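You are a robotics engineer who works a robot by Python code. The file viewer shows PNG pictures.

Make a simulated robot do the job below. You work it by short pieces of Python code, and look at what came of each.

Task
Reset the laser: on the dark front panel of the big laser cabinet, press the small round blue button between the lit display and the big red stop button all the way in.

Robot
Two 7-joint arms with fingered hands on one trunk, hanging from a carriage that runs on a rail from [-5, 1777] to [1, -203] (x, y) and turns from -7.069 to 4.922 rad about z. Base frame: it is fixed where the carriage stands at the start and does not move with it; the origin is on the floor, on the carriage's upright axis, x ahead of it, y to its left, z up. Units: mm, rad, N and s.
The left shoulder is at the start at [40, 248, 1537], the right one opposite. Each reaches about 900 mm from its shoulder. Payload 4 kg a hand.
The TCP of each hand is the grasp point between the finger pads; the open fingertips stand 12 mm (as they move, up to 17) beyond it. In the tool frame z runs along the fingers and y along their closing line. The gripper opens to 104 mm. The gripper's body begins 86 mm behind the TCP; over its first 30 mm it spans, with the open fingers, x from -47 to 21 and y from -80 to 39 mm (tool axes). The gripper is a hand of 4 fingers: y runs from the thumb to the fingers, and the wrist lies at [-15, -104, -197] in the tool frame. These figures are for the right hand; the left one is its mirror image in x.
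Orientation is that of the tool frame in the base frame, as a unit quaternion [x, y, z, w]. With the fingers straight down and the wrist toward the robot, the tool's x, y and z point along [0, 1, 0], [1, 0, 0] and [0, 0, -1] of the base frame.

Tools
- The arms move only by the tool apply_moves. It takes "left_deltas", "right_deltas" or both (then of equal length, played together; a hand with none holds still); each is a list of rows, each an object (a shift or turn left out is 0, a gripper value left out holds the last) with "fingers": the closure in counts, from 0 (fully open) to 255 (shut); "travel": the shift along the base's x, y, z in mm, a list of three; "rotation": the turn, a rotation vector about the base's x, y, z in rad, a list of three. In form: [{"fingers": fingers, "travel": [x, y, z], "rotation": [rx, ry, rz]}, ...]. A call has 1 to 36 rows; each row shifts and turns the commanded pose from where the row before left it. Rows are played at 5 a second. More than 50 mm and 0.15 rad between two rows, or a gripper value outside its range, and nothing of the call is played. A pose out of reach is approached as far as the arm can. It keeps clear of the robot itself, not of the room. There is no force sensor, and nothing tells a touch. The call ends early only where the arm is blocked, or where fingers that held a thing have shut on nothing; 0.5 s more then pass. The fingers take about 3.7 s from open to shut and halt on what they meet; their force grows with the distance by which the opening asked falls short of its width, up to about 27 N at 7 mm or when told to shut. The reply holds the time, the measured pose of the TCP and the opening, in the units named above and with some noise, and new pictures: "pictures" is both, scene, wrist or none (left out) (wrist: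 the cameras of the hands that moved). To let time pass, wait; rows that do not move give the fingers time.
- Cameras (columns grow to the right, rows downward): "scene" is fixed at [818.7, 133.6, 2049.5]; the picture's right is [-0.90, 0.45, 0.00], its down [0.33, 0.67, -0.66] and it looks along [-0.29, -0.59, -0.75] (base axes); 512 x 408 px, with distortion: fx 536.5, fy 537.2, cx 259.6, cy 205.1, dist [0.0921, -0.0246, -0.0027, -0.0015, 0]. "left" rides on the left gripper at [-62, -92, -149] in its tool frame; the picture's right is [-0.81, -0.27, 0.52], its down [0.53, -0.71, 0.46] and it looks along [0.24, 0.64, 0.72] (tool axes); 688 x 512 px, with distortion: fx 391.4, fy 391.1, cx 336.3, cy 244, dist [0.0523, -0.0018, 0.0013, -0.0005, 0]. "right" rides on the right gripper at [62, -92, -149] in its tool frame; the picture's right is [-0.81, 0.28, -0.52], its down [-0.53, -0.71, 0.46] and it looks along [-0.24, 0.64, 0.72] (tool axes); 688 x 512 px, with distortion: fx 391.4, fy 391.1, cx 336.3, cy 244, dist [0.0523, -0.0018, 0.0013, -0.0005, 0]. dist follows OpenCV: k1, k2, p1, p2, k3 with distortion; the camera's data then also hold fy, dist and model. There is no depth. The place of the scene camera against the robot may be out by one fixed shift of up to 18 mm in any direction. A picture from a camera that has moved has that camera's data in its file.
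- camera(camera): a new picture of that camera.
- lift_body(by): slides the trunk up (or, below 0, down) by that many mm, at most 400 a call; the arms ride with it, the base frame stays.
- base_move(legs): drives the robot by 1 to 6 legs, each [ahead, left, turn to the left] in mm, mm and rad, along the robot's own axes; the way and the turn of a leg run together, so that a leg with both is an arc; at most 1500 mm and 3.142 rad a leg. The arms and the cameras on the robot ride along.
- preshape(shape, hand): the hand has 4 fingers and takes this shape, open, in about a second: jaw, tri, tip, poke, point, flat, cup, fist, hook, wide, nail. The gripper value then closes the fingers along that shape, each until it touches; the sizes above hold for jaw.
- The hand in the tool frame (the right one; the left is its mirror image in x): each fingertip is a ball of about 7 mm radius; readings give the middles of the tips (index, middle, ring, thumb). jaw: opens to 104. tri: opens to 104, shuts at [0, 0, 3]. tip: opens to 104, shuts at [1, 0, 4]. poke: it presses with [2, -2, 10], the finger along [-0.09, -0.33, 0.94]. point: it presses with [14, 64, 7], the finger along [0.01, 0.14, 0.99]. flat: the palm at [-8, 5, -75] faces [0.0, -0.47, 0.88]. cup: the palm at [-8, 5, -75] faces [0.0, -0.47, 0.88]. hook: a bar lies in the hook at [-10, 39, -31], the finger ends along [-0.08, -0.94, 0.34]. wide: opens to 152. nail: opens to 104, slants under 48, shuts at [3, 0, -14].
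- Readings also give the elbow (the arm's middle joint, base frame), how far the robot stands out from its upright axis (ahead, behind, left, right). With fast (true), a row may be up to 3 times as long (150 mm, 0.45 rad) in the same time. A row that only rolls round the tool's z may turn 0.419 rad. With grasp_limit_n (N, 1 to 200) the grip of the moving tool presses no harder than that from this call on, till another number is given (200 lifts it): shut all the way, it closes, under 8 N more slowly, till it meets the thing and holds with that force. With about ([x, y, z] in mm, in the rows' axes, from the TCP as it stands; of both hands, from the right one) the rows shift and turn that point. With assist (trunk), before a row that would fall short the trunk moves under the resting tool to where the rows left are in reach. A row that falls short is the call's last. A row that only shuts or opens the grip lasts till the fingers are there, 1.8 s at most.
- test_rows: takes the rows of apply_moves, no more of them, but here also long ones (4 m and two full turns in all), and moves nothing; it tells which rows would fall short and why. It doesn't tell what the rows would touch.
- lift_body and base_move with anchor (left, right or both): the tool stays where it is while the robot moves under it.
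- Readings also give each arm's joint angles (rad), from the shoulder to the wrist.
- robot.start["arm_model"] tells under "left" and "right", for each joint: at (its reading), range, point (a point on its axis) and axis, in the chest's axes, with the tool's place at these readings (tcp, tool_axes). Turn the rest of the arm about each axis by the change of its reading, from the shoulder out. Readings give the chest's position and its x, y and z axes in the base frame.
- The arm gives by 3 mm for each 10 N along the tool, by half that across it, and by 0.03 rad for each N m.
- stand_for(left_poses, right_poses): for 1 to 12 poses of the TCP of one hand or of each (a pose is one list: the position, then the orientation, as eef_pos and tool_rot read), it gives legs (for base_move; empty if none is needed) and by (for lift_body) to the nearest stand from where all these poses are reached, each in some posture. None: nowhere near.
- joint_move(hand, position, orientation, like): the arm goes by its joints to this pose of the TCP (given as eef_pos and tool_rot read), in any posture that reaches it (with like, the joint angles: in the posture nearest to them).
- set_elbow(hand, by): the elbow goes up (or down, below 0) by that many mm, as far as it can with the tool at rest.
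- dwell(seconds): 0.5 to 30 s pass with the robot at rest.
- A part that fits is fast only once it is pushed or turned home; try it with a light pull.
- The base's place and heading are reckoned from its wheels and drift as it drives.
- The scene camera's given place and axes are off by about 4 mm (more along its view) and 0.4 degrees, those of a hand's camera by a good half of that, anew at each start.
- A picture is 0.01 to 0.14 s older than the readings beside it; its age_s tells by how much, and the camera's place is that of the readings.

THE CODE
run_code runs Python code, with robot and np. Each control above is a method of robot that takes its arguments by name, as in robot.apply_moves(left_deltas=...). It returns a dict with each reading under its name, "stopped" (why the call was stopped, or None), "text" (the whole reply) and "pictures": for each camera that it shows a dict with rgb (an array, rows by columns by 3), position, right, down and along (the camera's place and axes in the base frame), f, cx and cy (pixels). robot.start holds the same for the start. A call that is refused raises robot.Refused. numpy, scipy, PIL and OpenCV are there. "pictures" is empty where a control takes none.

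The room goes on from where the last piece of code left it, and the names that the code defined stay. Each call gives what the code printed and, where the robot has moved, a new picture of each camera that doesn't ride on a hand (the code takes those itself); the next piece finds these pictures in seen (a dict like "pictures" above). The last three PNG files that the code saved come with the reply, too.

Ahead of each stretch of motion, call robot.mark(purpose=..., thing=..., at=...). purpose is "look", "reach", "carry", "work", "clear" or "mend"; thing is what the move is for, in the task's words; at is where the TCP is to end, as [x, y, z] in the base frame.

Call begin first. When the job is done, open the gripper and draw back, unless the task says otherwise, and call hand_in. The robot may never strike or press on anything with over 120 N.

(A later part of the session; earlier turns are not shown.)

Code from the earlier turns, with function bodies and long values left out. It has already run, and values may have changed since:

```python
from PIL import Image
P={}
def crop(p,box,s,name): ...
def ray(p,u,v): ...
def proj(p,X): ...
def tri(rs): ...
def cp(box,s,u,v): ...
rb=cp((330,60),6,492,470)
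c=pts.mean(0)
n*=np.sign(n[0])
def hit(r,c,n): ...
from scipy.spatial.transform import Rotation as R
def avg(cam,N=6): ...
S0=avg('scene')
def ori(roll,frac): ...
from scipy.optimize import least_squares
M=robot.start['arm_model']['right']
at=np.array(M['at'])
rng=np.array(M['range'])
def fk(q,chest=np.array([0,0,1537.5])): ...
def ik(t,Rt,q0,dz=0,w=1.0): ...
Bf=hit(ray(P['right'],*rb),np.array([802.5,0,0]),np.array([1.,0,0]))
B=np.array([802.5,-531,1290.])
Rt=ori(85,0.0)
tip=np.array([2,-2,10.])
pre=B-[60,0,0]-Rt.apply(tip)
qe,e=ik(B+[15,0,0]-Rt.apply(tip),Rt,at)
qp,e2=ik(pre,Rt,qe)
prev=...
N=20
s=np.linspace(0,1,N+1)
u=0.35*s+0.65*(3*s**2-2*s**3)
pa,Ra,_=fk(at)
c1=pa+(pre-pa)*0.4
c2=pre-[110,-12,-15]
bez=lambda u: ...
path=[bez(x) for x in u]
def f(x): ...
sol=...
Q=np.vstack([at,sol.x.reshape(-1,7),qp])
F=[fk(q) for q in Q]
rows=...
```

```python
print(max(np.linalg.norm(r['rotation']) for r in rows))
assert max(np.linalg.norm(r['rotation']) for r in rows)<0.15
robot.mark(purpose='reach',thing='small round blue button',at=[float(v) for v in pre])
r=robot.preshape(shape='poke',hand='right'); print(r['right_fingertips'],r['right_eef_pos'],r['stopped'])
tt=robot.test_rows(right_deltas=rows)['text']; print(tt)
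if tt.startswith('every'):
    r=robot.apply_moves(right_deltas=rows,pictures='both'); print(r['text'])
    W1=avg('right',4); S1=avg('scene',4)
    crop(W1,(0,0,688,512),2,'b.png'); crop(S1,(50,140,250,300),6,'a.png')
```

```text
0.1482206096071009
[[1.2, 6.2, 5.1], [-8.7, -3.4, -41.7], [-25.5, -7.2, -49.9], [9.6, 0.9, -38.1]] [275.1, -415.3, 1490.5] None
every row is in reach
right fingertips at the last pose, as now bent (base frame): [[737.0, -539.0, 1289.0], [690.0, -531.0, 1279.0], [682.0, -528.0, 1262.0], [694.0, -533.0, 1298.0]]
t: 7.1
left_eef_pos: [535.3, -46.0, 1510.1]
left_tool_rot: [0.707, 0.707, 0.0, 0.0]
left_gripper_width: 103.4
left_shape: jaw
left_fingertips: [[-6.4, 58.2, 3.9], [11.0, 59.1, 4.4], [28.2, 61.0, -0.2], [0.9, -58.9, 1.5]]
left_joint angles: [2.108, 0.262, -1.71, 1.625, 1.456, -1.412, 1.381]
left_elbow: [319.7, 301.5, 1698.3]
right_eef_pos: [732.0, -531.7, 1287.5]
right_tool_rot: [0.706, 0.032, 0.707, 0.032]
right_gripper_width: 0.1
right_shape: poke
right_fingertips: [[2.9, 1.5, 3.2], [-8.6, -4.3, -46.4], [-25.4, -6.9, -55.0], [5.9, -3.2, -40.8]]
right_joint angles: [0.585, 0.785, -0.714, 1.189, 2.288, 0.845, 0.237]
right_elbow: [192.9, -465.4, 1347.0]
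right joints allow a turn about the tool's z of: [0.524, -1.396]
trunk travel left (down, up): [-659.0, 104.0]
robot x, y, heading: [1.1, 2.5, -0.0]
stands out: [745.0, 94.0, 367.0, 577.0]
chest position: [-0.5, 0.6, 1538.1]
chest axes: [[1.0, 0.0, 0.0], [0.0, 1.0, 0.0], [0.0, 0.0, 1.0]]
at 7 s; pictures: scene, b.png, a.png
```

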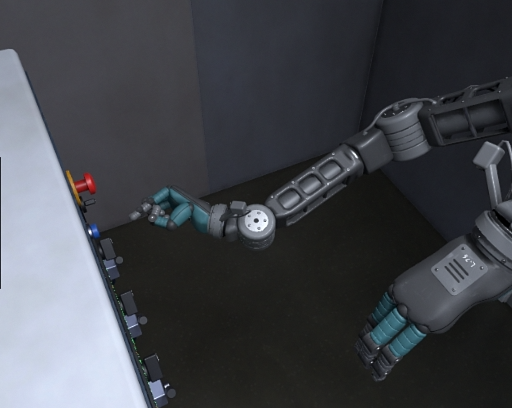

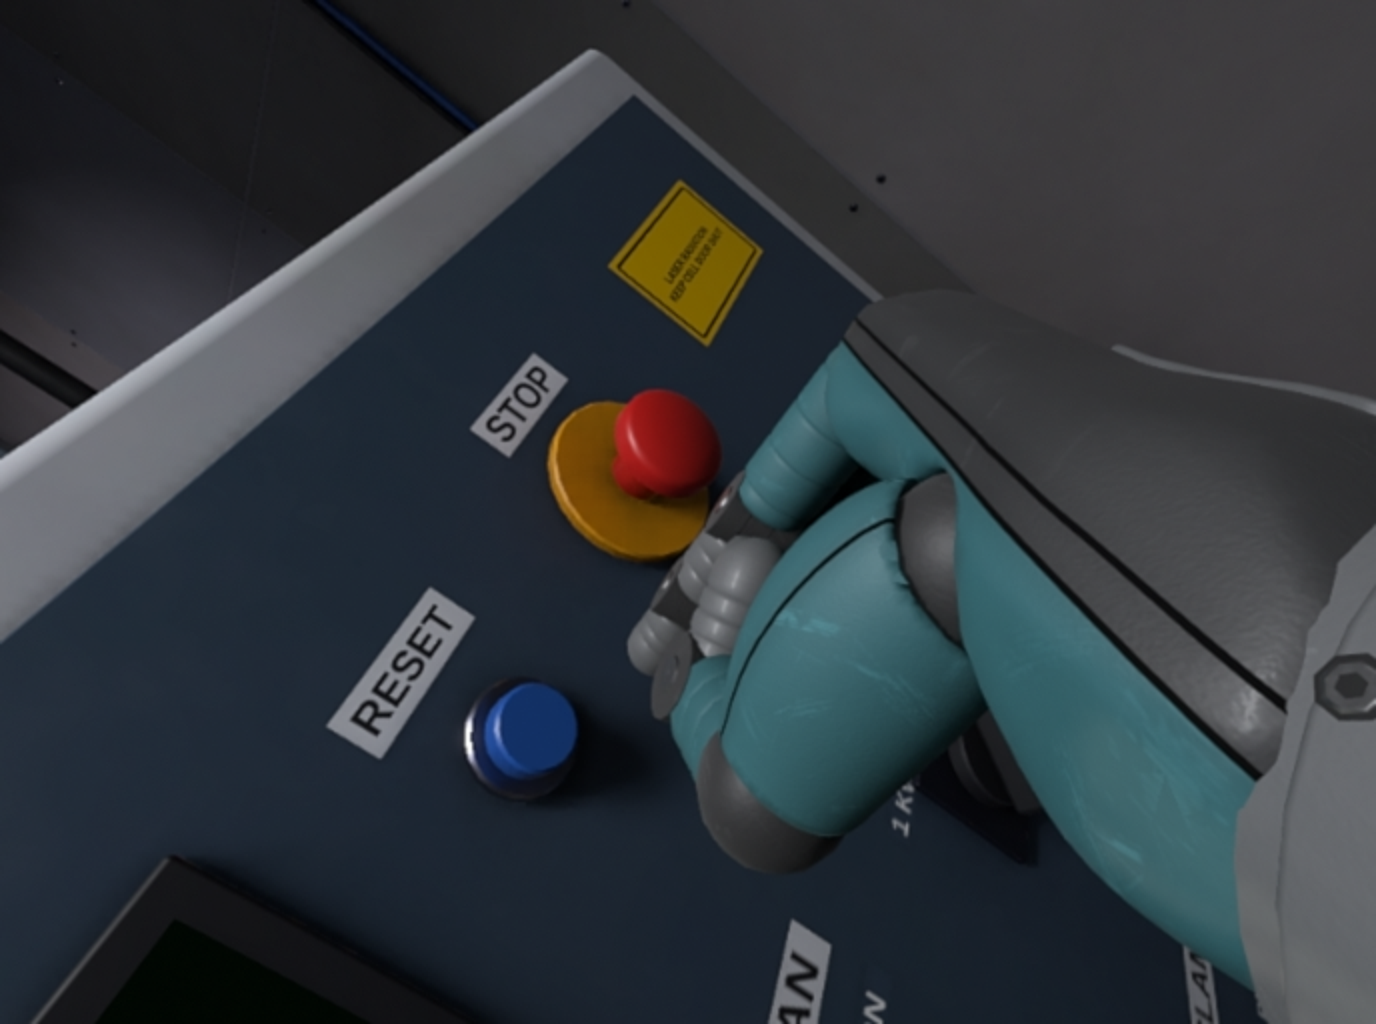

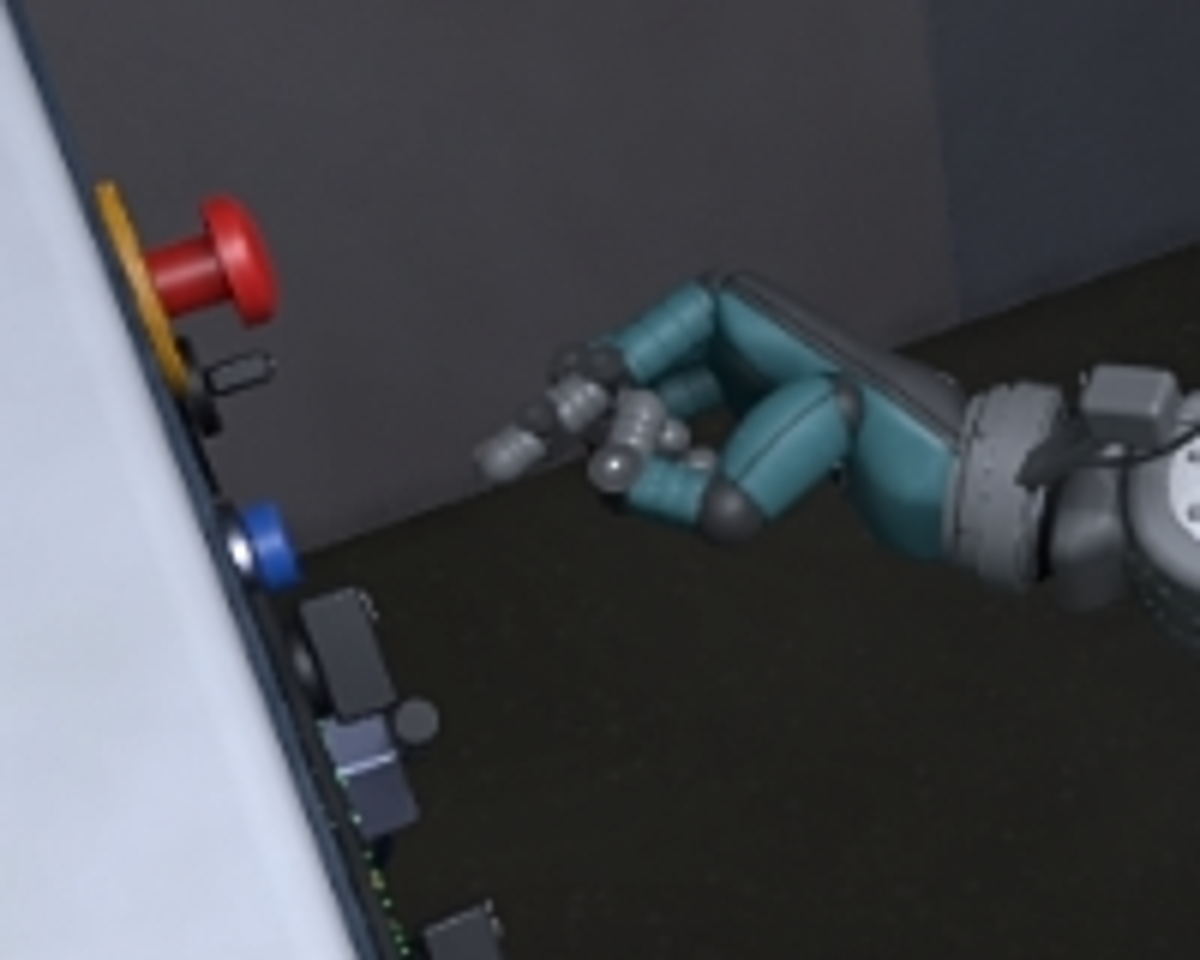

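```python
w=lambda u,v: ray(W1,*cp((0,0),2,u,v))
print('btn',tri([w(537,728),ray(P['right'],*rb)]))
for nm,a,b in [('TL',(547,279),(327,726)),('TR',(680,385),(431,587)),('BR',(638,427),(475,616)),('BL',(504,320),(380,758))]:
    print(nm,tri([w(*b),ray(P['right'],*cp((330,60),6,*a))]), hit(w(*b),c,n).round(1))
Rc=R.from_quat(r['right_tool_rot']); T=np.array(r['right_eef_pos'])+Rc.apply(r['right_fingertips'][0]); print('tip',T,proj(W1,T)*2,(proj(S1,T)-[50,140]+.5)*6)
Z=(np.array([0,0,1290.]),np.array([0,0,1.]))
print(hit(ray(S1,*cp((50,140),6,497,459)),*Z),hit(ray(S1,*cp((50,140),6,475,466)),*Z),hit(ray(S1,*cp((50,140),6,288,541)),*Z))
for x in [798,800,802,804]: print(hit(w(537,728),np.array([x,0,0.]),np.array([1.,0,0])))
crop(W1,(220,280,380,420),7,'b.png')
```

```text
btn (array([ 811.02121167, -532.70489817, 1285.2012188 ]), [0.023856695315526196, 0.02385669531560362])
TL (array([ 822.2492849 , -506.74461873, 1335.31463248]), [0.8313021252767155, 0.8313021252766707]) [ 820.7 -505.4 1335.4]
TR (array([ 823.27558949, -557.70968946, 1335.26984447]), [0.2631137530812427, 0.2631137530811653]) [ 820.9 -556.2 1335.4]
BR (array([ 822.3728427 , -557.6594519 , 1318.30223598]), [0.4958380362826852, 0.4958380362825829]) [ 820.9 -556.4 1318.6]
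BL (array([ 821.42472651, -506.09431642, 1318.43043687]), [0.35745729048385194, 0.3574572904836387]) [ 820.6 -505.5 1318.6]
tip [ 735.1958045  -532.93148781 1290.52824559] [646.76800651 636.76244334] [533.36096784 478.35742777]
[ 742.55857735 -545.4282674  1290.        ] [ 749.38593288 -545.68884746 1290.        ] [ 807.75451007 -541.95054841 1290.        ]
[ 798.         -527.19517131 1288.37027099]
[ 800.         -528.03772312 1287.8851731 ]
[ 802.         -528.88027493 1287.40007521]
[ 804.         -529.72282675 1286.91497733]
at 7 s; pictures: b.png
```

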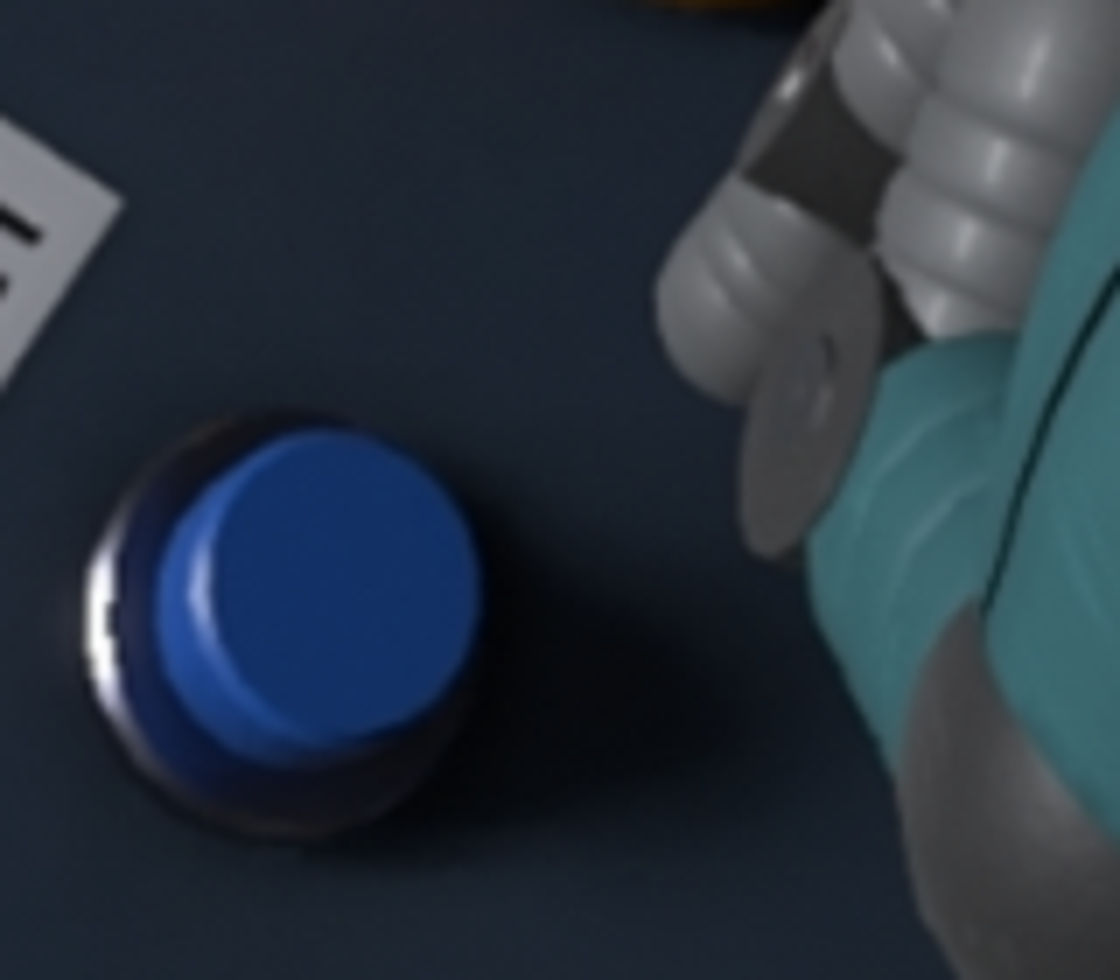

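```python
wc=lambda u,v: ray(W1,*cp((220,280),7,u,v)); sc=lambda u,v: ray(S1,*cp((50,140),6,u,v))
def off(rr,X): o,d=rr; return X-(o+d*((X-o)@d))
ow=off(wc(755,308),T); os_=off(sc(498,459),T); print(ow,os_)
a=wc(345,587); b=sc(288,541)
Bx,e=tri([(a[0]+ow,a[1]),(b[0]+os_,b[1])]); print(Bx,e,Bx-T)
print(tri([wc(755,308),sc(498,459)]),tri([a,b]))
print(np.linalg.norm(hit(wc(335,430),Bx,np.array([1.,0,0]))-hit(wc(345,742),Bx,np.array([1.,0,0]))))
```

```text
[ 0.24155997 -1.16075307  2.78723183] [-7.69503996  6.99360272 -5.47716264]
[ 800.15516546 -529.56028639 1290.50216422] [0.05914564780689889, 0.05914564780678422] [ 6.49593610e+01  3.37120142e+00 -2.60813758e-02]
(array([ 743.41364112, -541.16714777, 1287.60507029]), [4.789158689620224, 4.789158689620333]) (array([ 808.57190798, -536.16918905, 1288.78954172]), [5.1841654601778675, 5.184165460177674])
24.987344519613785
at 7 s; pictures: none, as the robot has not moved
```

```python
p1=np.array(r['right_eef_pos'])
steps=[(10,1),(16,1.4),(15,1),(10,0),(6,0),(4,0),(3,0),(3,0),(2,0)]
robot.mark(purpose='work',thing='small round blue button',at=[float(v) for v in p1+[69,3.4,0]])
r=robot.apply_moves(right_deltas=[{'travel':[a,b,0]} for a,b in steps],pictures='both')
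def show(r): print({k:r[k] for k in ['t','stopped','right_eef_pos','right_tool_rot','right_fingertips','right_joint angles','chest position','robot x, y, heading']})
show(r)
W2=avg('right',4); S2=avg('scene',6)
def side(ps,box,s,name):
    ims=[Image.fromarray(p['rgb']).crop(box) for p in ps]; ims=[np.array(i.resize((i.width*s,i.height*s),Image.BICUBIC)) for i in ims]
    Image.fromarray(np.hstack(ims)).save(name)
side([S0,S2],(78,210,118,250),18,'a.png'); crop(W2,(0,0,688,512),2,'b.png')
L2=avg('left',1); crop(L2,(0,0,688,512),1,'c.png')
```

```text
{'t': 9.4, 'stopped': None, 'right_eef_pos': [796.3, -533.4, 1286.8], 'right_tool_rot': [0.705, 0.031, 0.707, 0.032], 'right_fingertips': [[2.7, -2.0, 2.1], [-8.6, -4.3, -46.4], [-25.4, -6.9, -55.0], [5.9, -3.2, -40.8]], 'right_joint angles': [0.813, 0.578, -0.75, 0.775, 2.121, 0.71, 0.347], 'chest position': [-0.7, -1.1, 1537.4], 'robot x, y, heading': [1.1, 2.5, -0.0]}
at 9 s; pictures: scene, a.png, b.png, c.png
```

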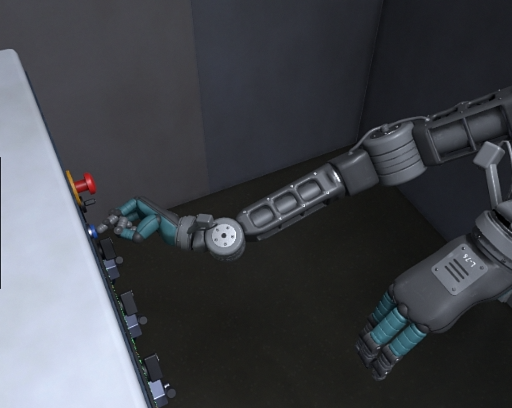

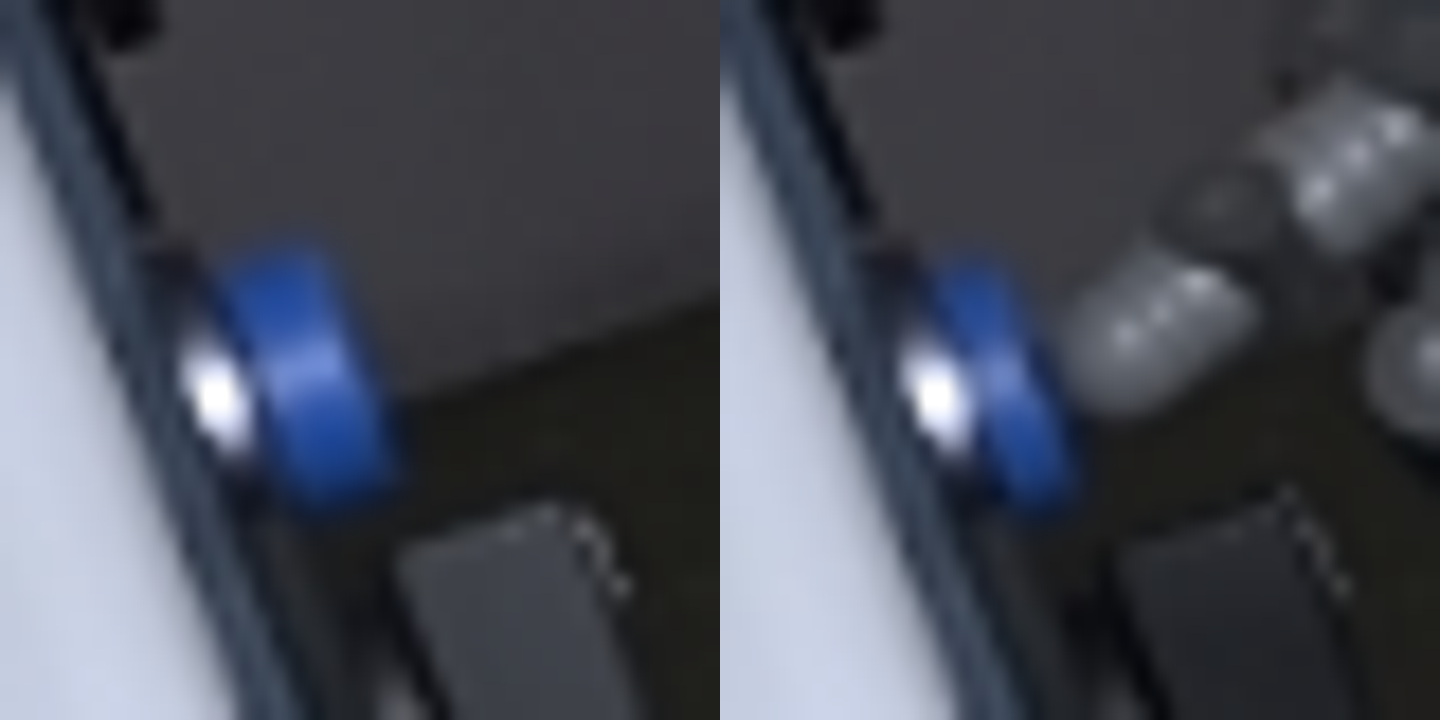

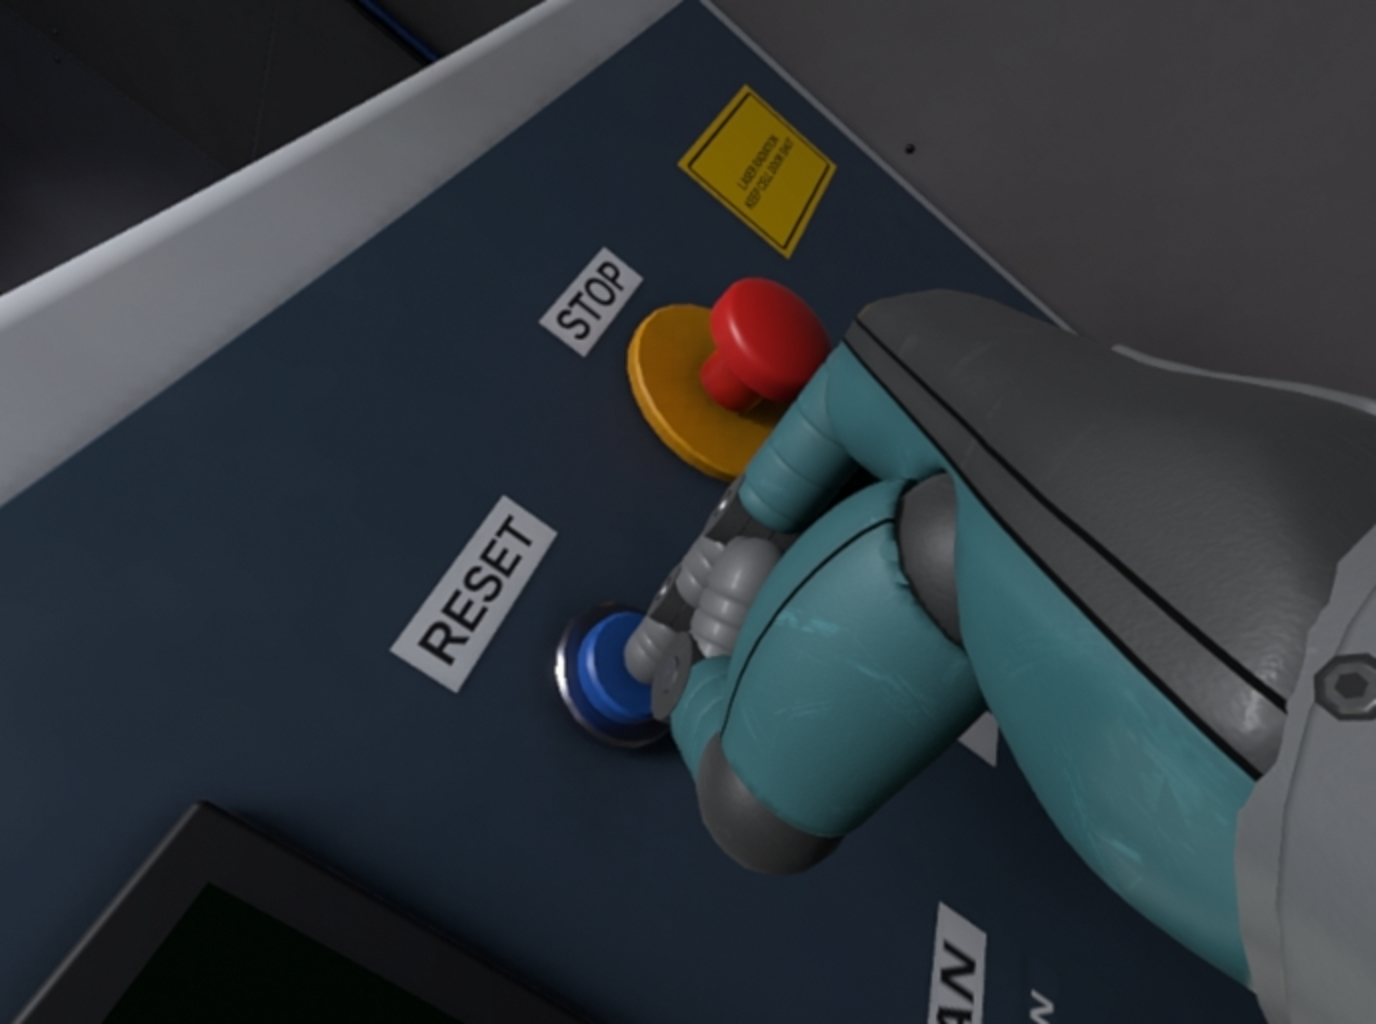

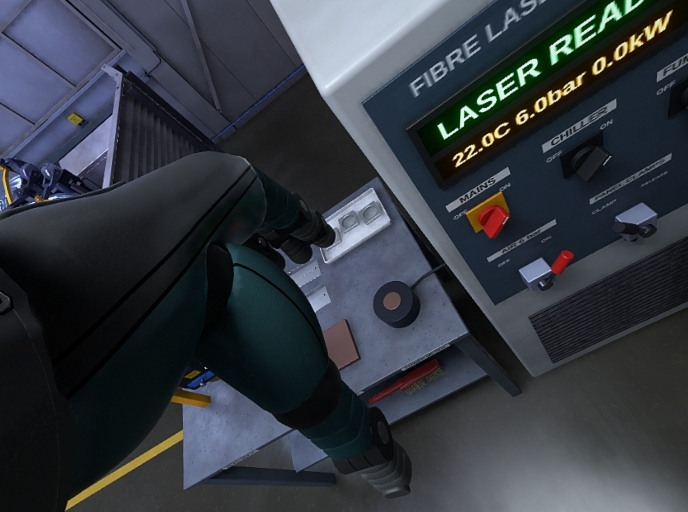

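```python
from scipy.ndimage import map_coordinates
def prof(S):
    im=S['rgb'].astype(float); bl=im[...,2]-im[...,0]; xs=np.arange(800,822,.25); out=[]
    for x in xs:
        uv=np.array([proj(S,[x,y,1290]) for y in np.r_[np.arange(-551,-547),np.arange(-537,-532)]])
        out.append(map_coordinates(bl,[uv[:,1],uv[:,0]],order=1).mean())
    out=np.array(out); h=(out.max()+out[:6].mean())/2; i=np.argmax(out>h)
    return round(float(np.interp(h,out[i-1:i+1],xs[i-1:i+1])),2)
print(prof(S0),prof(S1),prof(S2))
robot.mark(purpose='work',thing='small round blue button',at=[float(v) for v in p1+[72,3.4,0]])
r=robot.apply_moves(right_deltas=[{'travel':[1.5,0,0]}]*2); show(r)
S3=avg('scene',6); W3=avg('right',4); print(prof(S3))
side([S0,S2,S3],(78,210,118,250),12,'a.png'); side([W2,W3],(250,280,370,400),6,'b.png')
```

```text
807.77 807.77 811.58
{'t': 10.3, 'stopped': None, 'right_eef_pos': [796.9, -534.3, 1287.0], 'right_tool_rot': [0.704, 0.03, 0.708, 0.033], 'right_fingertips': [[2.9, -4.1, 2.2], [-8.6, -4.3, -46.4], [-25.4, -6.9, -55.0], [6.8, -4.1, -41.2]], 'right_joint angles': [0.822, 0.571, -0.754, 0.754, 2.107, 0.707, 0.363], 'chest position': [-1.2, -1.0, 1537.4], 'robot x, y, heading': [1.1, 2.5, -0.0]}
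811.59
at 10 s; pictures: scene, a.png, b.png
```

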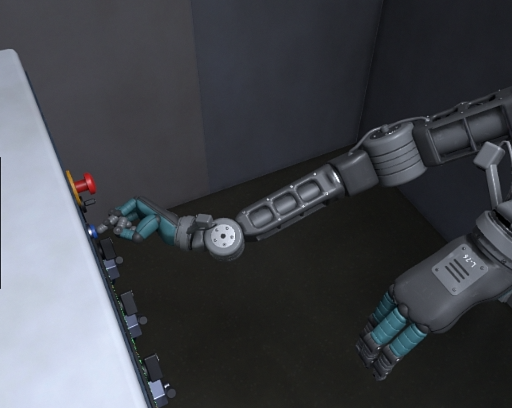

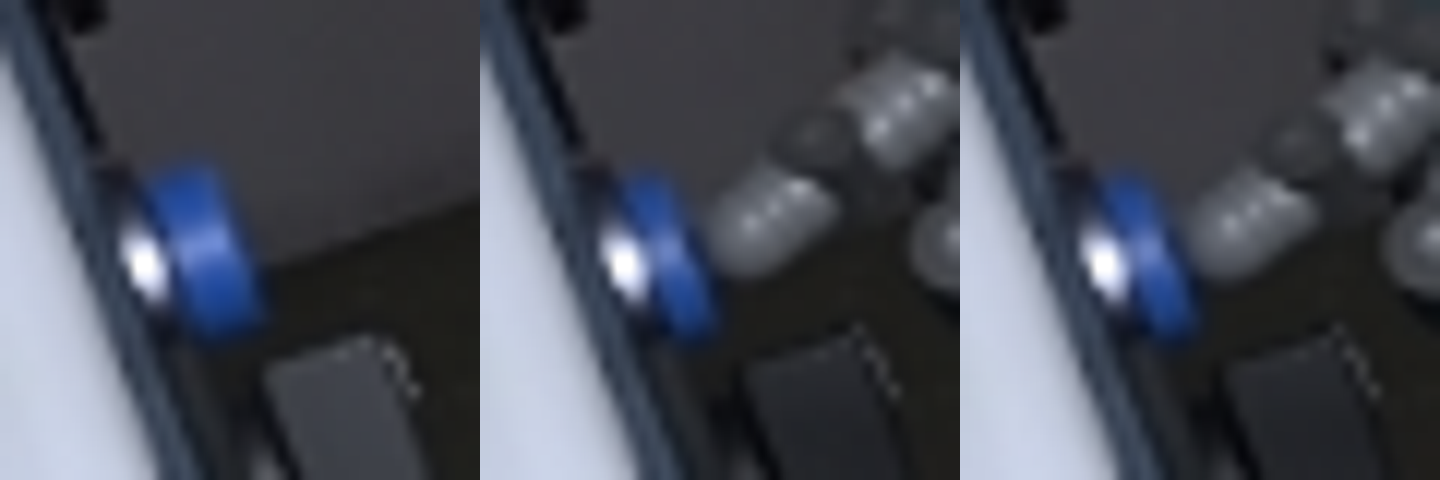

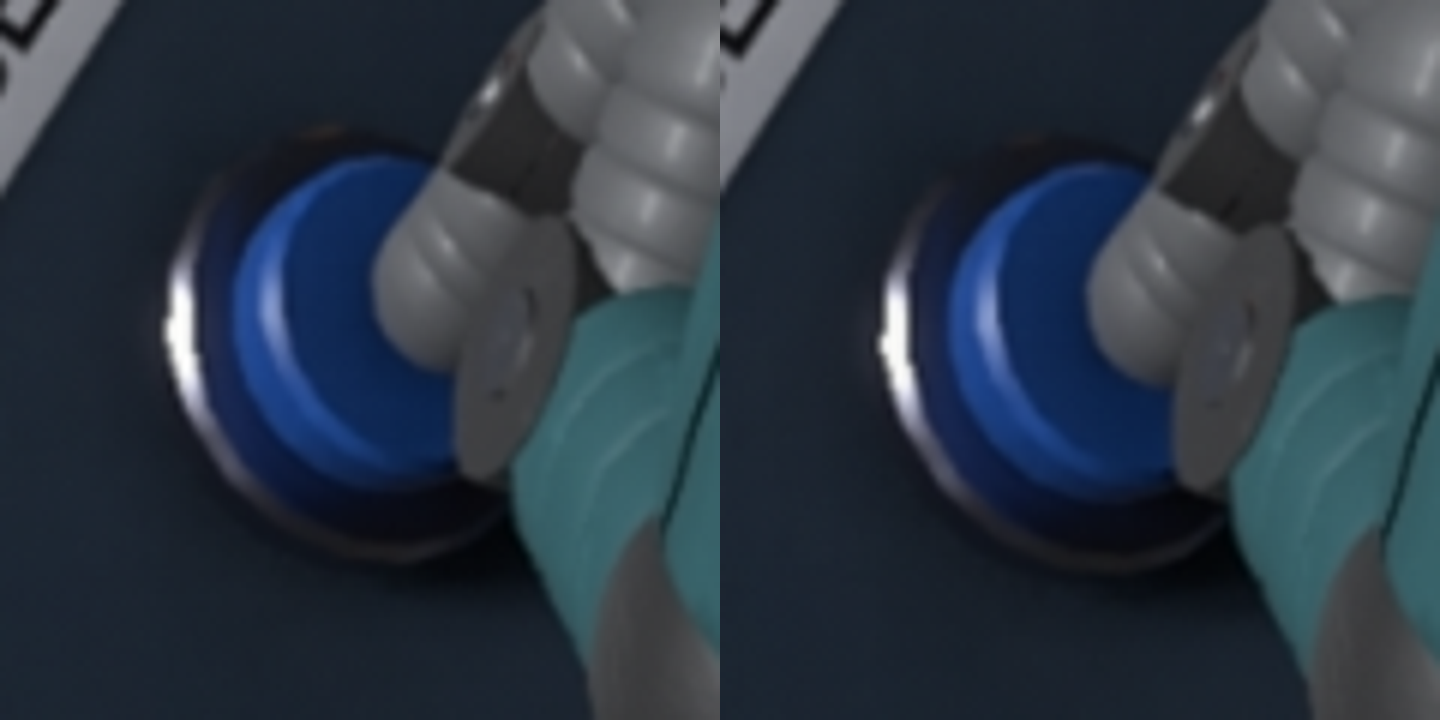

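```python
back=[{'travel':[-a,0,0]} for a in [8,18,30,36,30,20,8]]
tt=robot.test_rows(right_deltas=back)['text']; print(tt)
assert tt.startswith('every')
robot.mark(purpose='clear',thing='small round blue button',at=[float(v) for v in p1+[72-150,3.4,0]])
r=robot.apply_moves(right_deltas=back); show(r)
r=robot.preshape(shape='jaw',hand='right'); show(r); print(r['right_gripper_width'])
S4=avg('scene',6); W4=avg('right',2); L4=avg('left',2); print(prof(S4))
side([S0,S4],(50,150,200,408),4,'a.png'); side([L4,W4],(0,0,688,512),1,'b.png')
```

```text
every row is in reach
right fingertips at the last pose, as now bent (base frame): [[656.0, -526.0, 1290.0], [607.0, -527.0, 1279.0], [599.0, -525.0, 1262.0], [613.0, -525.0, 1294.0]]
{'t': 12.2, 'stopped': None, 'right_eef_pos': [654.7, -529.9, 1286.2], 'right_tool_rot': [0.706, 0.032, 0.707, 0.031], 'right_fingertips': [[3.1, 0.3, 3.4], [-8.6, -4.3, -46.4], [-25.4, -6.9, -55.0], [6.0, -2.4, -41.1]], 'right_joint angles': [0.337, 0.981, -0.649, 1.531, 2.36, 0.993, 0.246], 'chest position': [0.6, -0.5, 1537.5], 'robot x, y, heading': [1.1, 2.5, -0.0]}
{'t': 13.1, 'stopped': None, 'right_eef_pos': [654.8, -530.1, 1286.1], 'right_tool_rot': [0.705, 0.032, 0.707, 0.03], 'right_fingertips': [[5.5, 55.8, 3.3], [-10.7, 54.8, 5.2], [-26.9, 49.9, 2.0], [0.5, -56.7, 3.1]], 'right_joint angles': [0.337, 0.981, -0.649, 1.529, 2.358, 0.993, 0.248], 'chest position': [0.6, -0.6, 1537.6], 'robot x, y, heading': [1.1, 2.5, -0.0]}
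95.6
807.75
at 13 s; pictures: scene, a.png, b.png
```

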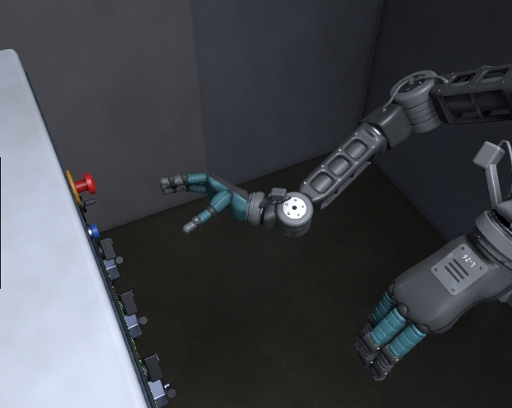

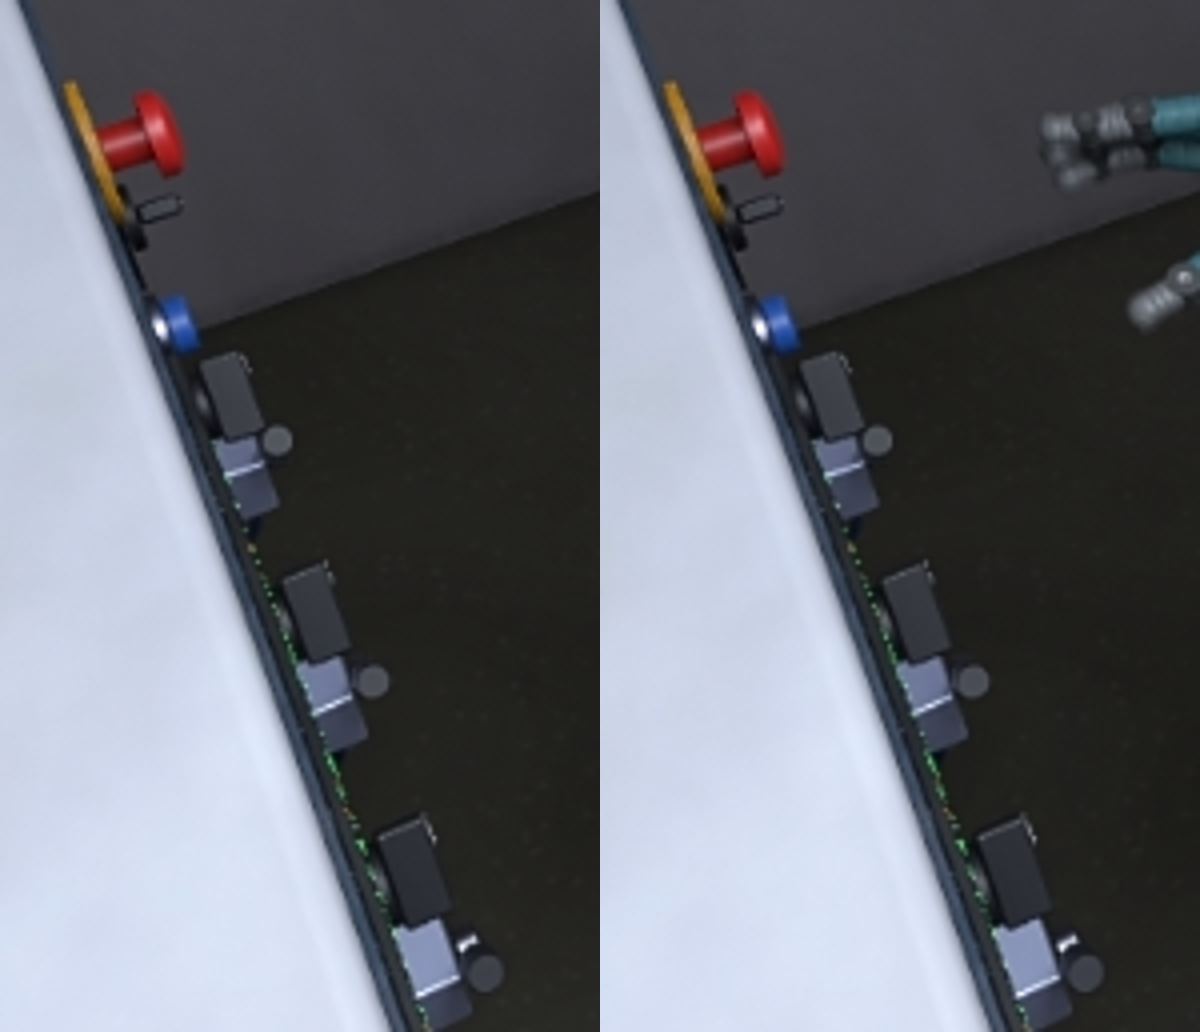

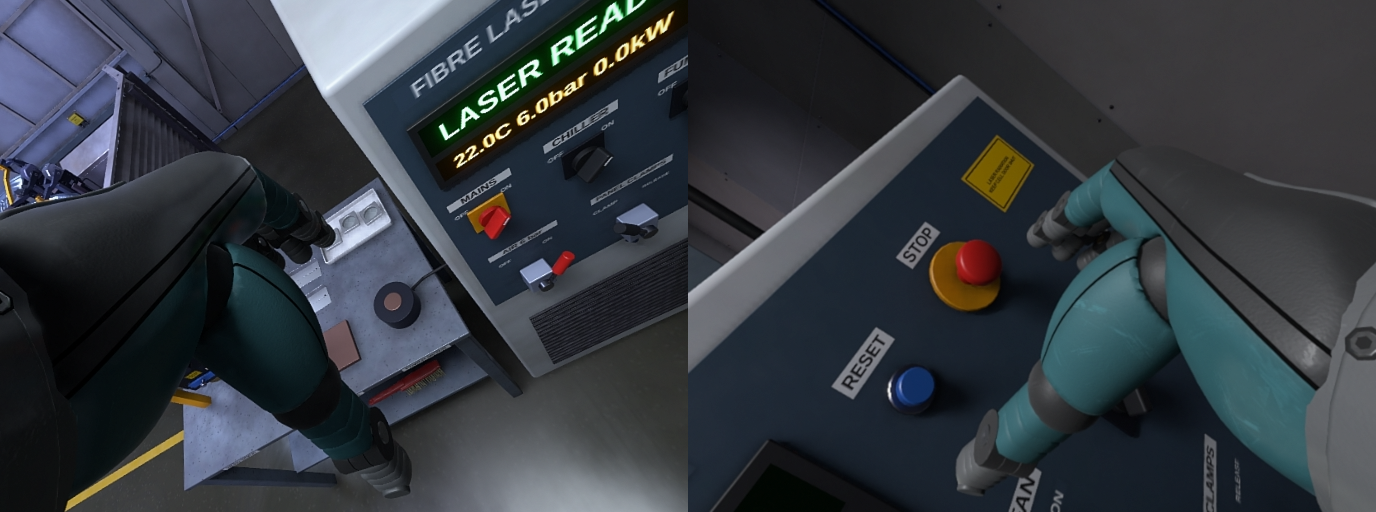

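Request:
hand_in()

```text
Handed in.
```

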